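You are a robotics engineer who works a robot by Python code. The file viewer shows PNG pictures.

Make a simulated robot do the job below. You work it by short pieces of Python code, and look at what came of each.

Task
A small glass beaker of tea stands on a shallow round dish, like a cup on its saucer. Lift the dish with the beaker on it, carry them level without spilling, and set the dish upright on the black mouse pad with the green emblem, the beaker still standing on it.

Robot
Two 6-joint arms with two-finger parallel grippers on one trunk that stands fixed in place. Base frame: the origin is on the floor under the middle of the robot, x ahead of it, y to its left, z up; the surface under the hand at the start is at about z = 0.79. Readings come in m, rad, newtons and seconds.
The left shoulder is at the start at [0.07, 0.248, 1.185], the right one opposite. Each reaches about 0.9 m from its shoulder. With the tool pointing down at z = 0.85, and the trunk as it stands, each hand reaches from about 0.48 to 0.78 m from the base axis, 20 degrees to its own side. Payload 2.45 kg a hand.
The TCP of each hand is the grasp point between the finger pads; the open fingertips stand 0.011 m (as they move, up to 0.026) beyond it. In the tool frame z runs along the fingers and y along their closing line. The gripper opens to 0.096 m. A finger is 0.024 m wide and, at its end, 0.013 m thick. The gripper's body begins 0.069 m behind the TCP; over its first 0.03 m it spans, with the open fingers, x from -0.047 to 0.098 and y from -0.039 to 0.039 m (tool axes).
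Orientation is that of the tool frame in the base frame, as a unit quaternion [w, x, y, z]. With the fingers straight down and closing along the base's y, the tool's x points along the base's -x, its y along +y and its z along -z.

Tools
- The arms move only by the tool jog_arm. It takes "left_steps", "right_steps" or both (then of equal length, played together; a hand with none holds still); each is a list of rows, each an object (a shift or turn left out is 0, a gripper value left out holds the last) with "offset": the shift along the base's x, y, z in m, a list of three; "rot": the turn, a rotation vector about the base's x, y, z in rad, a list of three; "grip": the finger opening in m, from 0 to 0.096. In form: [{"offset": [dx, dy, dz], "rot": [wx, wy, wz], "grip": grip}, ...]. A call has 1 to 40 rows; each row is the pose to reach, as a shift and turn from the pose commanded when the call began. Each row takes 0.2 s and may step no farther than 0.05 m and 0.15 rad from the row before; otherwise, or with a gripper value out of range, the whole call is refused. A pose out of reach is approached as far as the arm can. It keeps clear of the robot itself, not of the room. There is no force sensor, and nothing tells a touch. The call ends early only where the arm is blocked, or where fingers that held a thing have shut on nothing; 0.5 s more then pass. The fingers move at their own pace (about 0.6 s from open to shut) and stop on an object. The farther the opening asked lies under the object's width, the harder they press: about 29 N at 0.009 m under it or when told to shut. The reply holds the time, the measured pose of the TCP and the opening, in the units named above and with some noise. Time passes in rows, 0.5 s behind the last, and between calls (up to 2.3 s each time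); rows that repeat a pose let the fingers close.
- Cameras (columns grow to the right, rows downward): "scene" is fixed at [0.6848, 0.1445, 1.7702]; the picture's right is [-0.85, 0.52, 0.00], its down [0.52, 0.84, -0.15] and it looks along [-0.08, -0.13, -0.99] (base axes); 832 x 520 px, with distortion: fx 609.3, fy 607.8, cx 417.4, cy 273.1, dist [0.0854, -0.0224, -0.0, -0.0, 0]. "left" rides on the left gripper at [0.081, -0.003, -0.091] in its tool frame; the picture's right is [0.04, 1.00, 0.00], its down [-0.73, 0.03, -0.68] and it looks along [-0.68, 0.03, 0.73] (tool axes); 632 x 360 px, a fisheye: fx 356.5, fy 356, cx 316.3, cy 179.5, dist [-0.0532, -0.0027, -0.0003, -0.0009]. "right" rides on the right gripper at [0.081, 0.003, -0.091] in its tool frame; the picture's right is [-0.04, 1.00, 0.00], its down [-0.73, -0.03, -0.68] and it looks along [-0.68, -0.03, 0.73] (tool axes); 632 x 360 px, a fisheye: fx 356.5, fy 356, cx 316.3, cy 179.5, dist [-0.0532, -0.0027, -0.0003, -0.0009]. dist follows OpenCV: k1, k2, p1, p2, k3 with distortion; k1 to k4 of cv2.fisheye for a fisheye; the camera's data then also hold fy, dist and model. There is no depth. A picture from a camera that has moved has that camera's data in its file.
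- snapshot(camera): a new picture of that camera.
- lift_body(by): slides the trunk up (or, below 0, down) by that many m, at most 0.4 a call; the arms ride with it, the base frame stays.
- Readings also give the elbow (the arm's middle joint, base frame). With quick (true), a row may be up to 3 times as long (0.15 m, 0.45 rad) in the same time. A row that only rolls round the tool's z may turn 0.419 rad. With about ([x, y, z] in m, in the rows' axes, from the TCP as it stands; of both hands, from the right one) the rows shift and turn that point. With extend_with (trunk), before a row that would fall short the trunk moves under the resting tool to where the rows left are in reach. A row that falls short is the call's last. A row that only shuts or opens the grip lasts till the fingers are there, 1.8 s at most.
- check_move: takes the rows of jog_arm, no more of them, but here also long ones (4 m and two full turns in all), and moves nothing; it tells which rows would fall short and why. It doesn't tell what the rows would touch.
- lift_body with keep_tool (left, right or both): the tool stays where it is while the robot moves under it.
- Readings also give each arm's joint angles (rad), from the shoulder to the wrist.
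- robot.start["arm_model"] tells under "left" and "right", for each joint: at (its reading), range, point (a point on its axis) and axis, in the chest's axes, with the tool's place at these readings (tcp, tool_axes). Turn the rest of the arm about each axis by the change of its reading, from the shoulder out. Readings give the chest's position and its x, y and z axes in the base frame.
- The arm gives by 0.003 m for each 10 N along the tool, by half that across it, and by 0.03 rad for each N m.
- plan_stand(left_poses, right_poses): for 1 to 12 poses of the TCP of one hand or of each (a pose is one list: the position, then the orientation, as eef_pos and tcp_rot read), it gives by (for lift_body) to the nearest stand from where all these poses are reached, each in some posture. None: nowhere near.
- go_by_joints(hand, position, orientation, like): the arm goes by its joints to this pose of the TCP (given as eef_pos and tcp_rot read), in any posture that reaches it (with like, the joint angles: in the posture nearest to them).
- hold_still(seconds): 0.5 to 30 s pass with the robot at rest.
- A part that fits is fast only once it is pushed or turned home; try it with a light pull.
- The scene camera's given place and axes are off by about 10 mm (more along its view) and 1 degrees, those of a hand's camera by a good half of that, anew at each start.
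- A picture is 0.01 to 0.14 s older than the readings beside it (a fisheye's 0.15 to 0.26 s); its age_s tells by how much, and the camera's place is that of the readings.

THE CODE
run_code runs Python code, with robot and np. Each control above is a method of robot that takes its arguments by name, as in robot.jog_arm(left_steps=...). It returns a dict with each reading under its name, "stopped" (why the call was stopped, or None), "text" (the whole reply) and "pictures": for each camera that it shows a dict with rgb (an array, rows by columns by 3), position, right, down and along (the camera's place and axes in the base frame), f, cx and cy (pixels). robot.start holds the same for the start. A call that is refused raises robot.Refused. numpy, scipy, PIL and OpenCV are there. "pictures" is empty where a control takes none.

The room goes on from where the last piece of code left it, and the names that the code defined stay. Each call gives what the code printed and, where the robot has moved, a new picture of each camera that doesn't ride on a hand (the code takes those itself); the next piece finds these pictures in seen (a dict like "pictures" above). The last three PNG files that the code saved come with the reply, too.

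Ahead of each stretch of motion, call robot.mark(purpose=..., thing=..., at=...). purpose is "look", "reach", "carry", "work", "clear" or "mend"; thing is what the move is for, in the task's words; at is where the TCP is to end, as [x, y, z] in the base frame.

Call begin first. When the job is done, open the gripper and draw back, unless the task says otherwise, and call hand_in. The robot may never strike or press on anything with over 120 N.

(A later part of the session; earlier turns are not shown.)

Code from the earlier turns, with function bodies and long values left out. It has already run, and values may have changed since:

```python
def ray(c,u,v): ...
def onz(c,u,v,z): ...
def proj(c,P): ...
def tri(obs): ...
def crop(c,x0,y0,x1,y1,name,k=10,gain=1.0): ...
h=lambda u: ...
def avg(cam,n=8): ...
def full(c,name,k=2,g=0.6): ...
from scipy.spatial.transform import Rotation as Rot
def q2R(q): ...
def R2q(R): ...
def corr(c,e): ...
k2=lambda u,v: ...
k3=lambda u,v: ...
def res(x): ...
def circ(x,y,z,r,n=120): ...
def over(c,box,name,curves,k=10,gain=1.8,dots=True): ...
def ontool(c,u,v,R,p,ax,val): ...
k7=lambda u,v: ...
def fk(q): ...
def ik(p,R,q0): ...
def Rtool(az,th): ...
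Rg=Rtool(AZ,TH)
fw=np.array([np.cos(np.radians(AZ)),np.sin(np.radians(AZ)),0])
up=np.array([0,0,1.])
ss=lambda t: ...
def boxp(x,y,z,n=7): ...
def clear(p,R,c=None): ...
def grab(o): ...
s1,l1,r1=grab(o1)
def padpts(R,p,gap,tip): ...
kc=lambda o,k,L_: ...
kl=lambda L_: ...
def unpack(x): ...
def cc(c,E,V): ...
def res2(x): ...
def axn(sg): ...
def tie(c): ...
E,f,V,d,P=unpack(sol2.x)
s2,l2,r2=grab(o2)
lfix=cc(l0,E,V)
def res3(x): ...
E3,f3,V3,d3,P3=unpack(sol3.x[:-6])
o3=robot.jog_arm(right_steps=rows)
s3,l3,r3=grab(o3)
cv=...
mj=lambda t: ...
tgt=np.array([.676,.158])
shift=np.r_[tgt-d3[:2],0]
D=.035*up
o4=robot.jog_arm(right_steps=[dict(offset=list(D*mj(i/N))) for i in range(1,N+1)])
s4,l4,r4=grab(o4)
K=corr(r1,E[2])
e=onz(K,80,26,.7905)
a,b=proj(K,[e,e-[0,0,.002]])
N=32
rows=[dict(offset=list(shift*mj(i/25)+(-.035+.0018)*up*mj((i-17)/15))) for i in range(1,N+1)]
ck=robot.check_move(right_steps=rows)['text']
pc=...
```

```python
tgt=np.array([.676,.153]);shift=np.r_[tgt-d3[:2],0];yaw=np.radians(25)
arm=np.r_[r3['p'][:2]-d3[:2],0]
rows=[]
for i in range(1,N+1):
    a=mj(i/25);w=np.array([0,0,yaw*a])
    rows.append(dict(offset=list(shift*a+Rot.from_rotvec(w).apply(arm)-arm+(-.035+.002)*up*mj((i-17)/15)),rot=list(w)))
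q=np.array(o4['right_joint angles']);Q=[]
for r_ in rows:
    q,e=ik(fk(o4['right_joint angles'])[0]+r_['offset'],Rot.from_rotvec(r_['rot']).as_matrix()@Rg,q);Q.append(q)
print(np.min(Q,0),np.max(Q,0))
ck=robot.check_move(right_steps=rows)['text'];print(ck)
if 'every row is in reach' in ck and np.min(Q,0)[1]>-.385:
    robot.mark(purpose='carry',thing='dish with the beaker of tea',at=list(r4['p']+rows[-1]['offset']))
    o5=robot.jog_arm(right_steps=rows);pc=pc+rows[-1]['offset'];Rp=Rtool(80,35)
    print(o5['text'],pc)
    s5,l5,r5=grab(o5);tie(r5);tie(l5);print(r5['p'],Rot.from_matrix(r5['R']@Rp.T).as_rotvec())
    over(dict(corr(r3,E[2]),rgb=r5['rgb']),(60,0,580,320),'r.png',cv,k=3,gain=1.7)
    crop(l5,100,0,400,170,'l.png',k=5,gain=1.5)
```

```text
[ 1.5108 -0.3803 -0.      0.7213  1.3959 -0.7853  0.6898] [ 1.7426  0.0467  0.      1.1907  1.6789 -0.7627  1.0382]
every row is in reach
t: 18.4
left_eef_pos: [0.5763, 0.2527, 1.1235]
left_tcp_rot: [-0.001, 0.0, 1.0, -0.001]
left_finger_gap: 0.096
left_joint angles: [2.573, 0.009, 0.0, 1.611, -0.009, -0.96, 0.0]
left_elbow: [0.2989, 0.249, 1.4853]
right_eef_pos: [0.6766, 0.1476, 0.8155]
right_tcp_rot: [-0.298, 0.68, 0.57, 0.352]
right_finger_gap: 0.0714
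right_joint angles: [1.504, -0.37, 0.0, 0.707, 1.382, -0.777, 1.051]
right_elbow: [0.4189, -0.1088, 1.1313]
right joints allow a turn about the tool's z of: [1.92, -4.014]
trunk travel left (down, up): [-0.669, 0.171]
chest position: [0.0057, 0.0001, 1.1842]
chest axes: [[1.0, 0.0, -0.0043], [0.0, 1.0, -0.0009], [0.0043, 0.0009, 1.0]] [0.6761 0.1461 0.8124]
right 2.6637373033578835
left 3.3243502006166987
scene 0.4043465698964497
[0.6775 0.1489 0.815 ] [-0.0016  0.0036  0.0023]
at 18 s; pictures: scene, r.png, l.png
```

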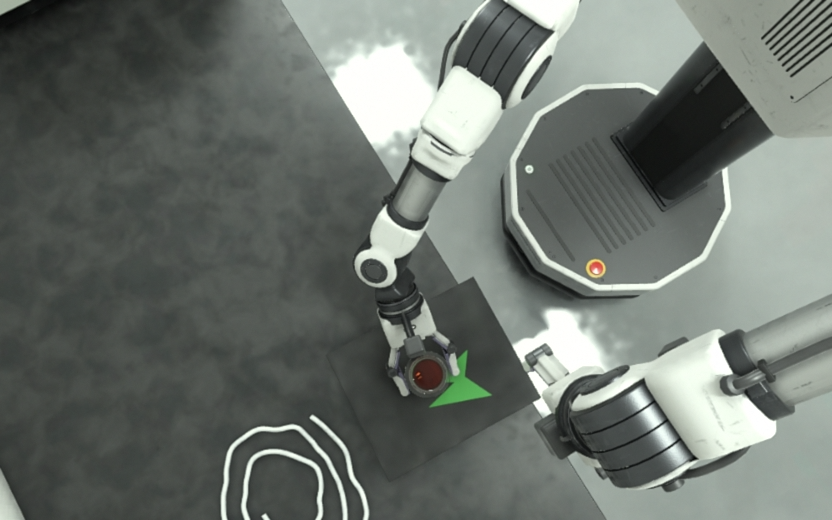

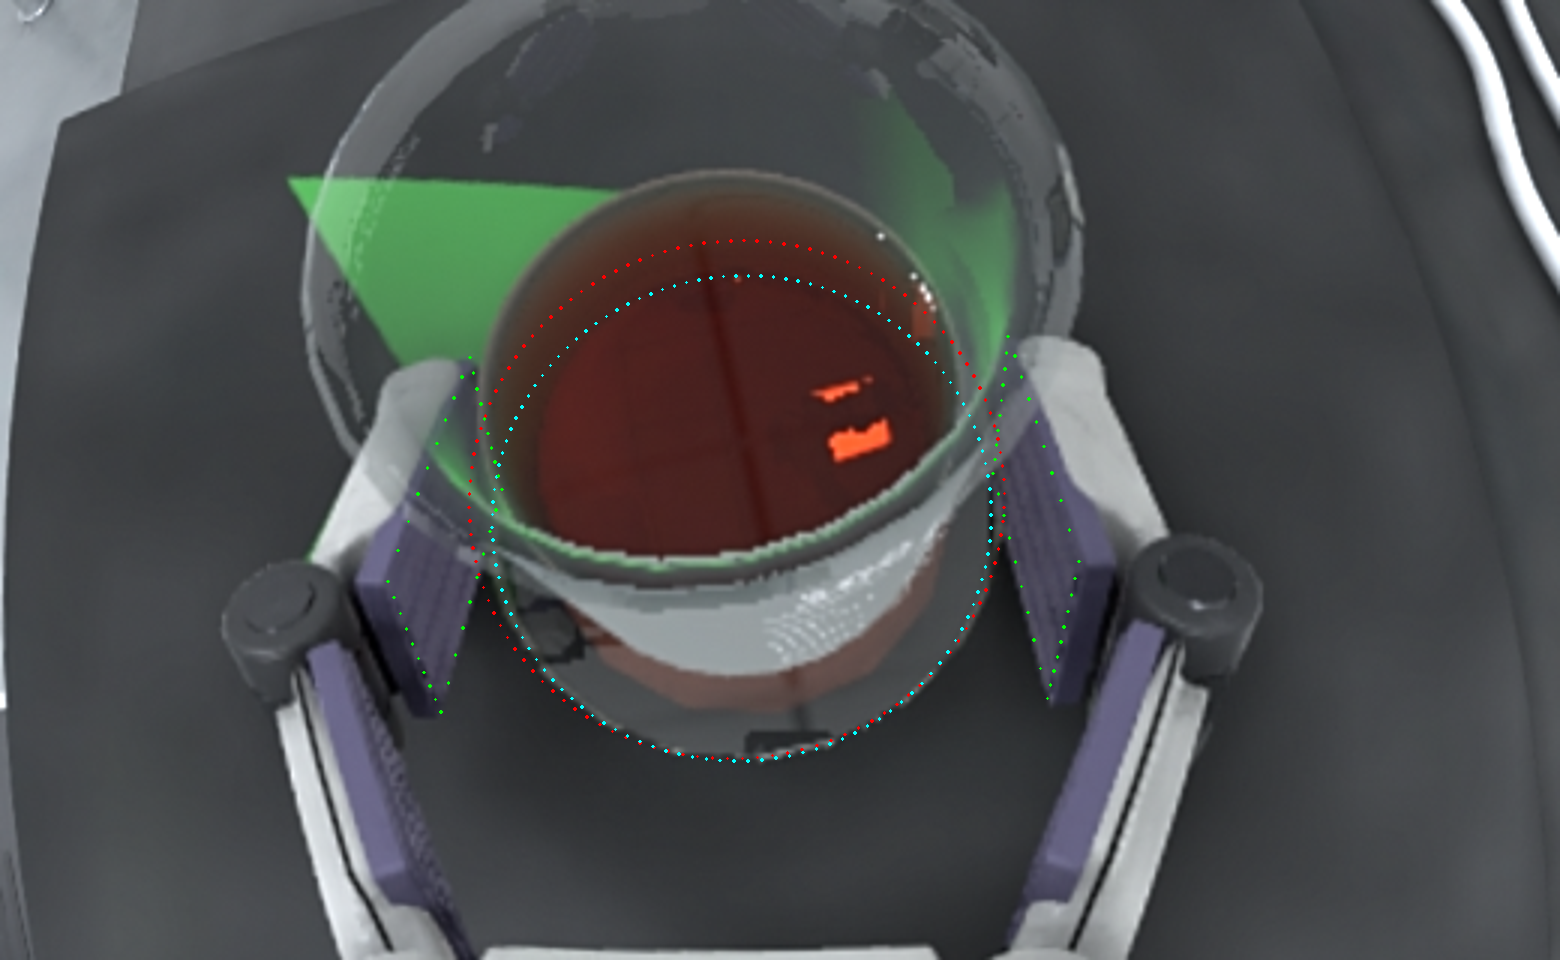

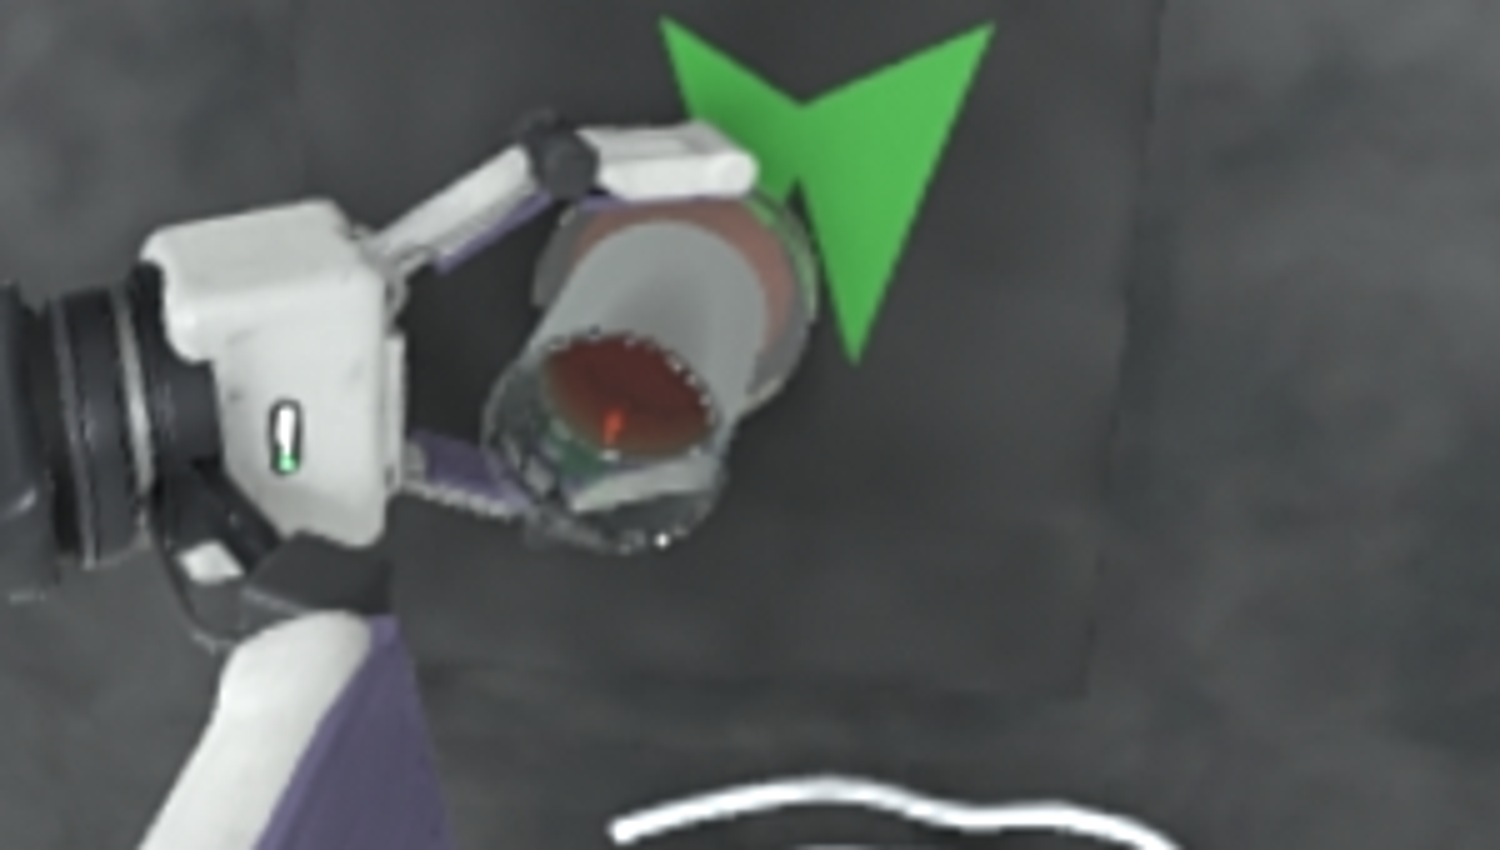

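```python
fw2=np.array([np.cos(np.radians(80)),np.sin(np.radians(80)),0])
back=-.13*fw2+.09*up;N=10
rows=[dict(grip=g) for g in(.070,.076,.086,.096)]+[dict(offset=list(back*mj(i/N)),grip=.096) for i in range(1,N+1)]
ck=robot.check_move(right_steps=rows)['text'];print(ck)
print(min(clear(r5['p']+r_.get('offset',[0,0,0]),Rp,(.678,.155))[0] for r_ in rows))
if 'every row is in reach' in ck:
    robot.mark(purpose='carry',thing='dish with the beaker of tea',at=list(r5['p']-.0012*up))
    o=robot.jog_arm(right_steps=[dict(offset=[0,0,-.0012])]);print(o['right_eef_pos'])
    robot.mark(purpose='clear',thing='shallow round dish',at=list(r5['p']+back))
    o6=robot.jog_arm(right_steps=rows);print(o6['stopped'],o6['right_eef_pos'],o6['right_finger_gap'])
    s6,l6,r6=grab(o6);tie(r6)
    full(r6,'r.png',2);crop(l6,100,0,400,170,'l.png',k=5,gain=1.5);crop(s6,310,260,560,490,'a.png',k=4,gain=1.4)
```

```text
every row is in reach
0.01540726511256053
[0.6767, 0.1476, 0.8155]
None [0.6528, 0.0186, 0.9021] 0.0954
right 3.924179432884196
left 3.08810812175689
scene 0.40624730337771203
at 23 s; pictures: scene, r.png, l.png, a.png
```

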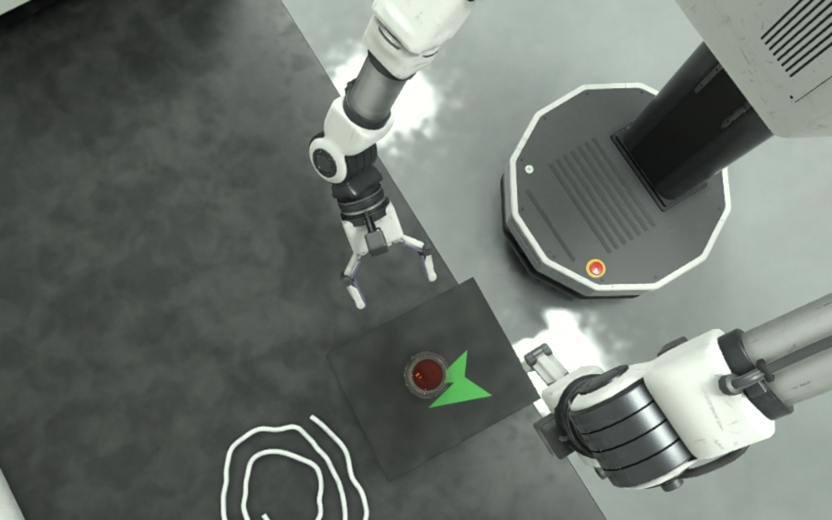

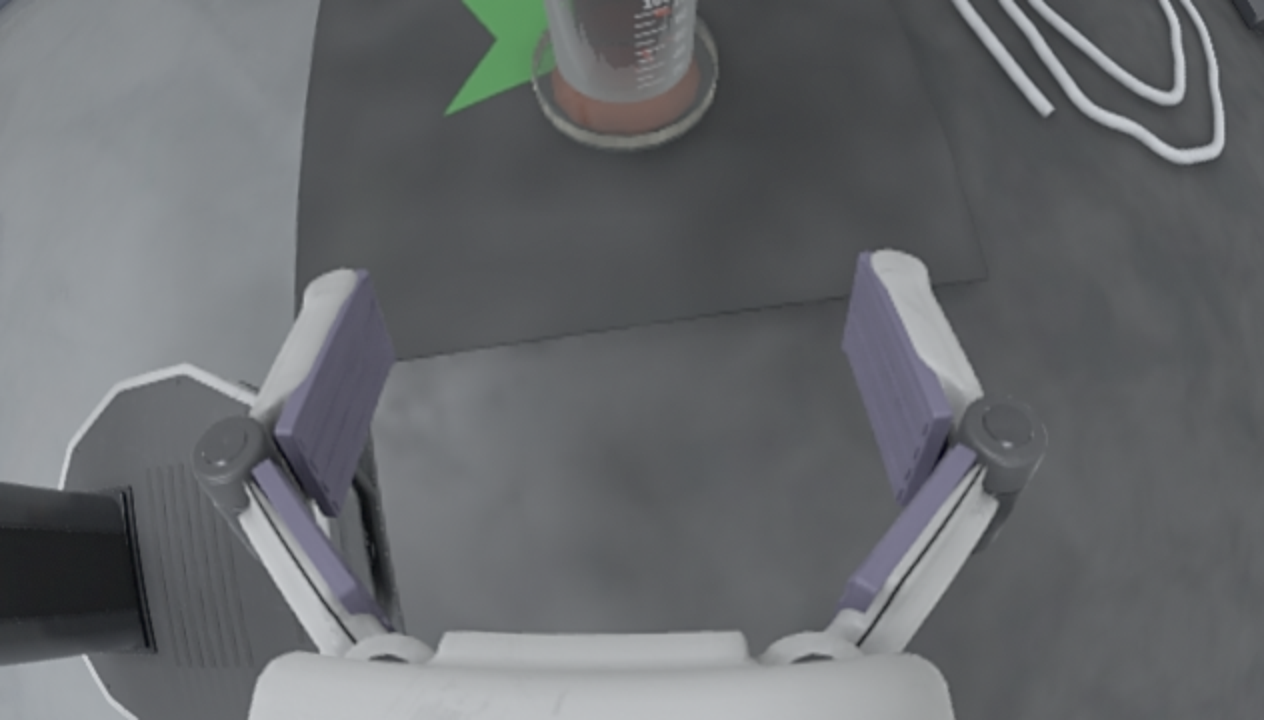

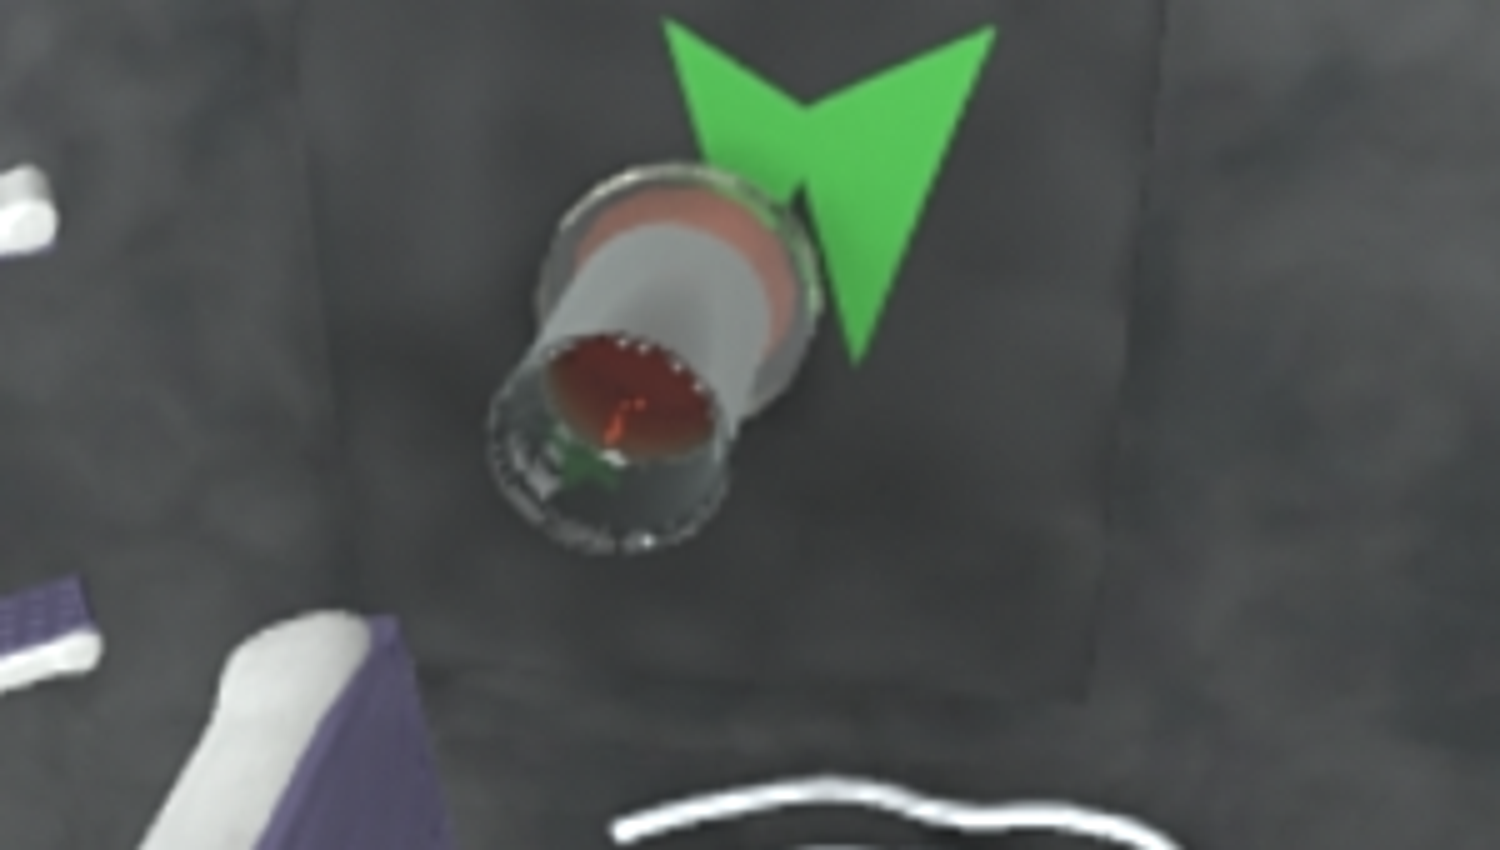

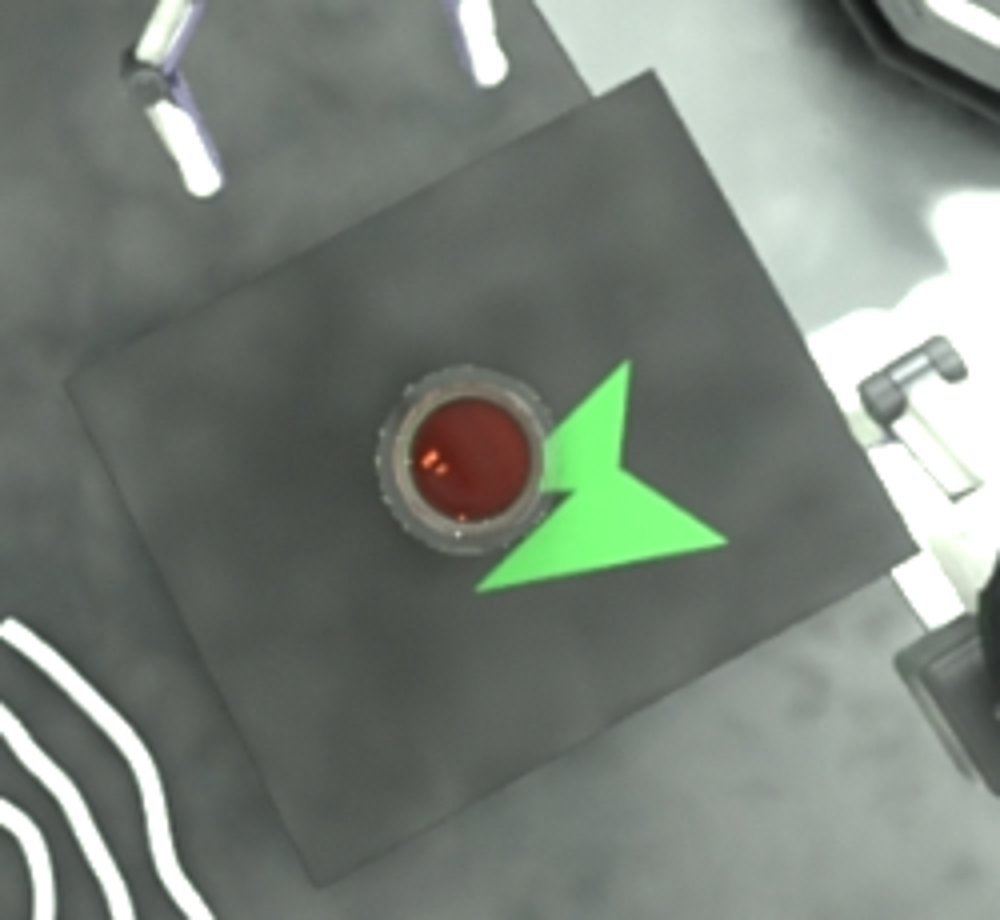

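Request:
hand_in()

```text
Handed in.
```

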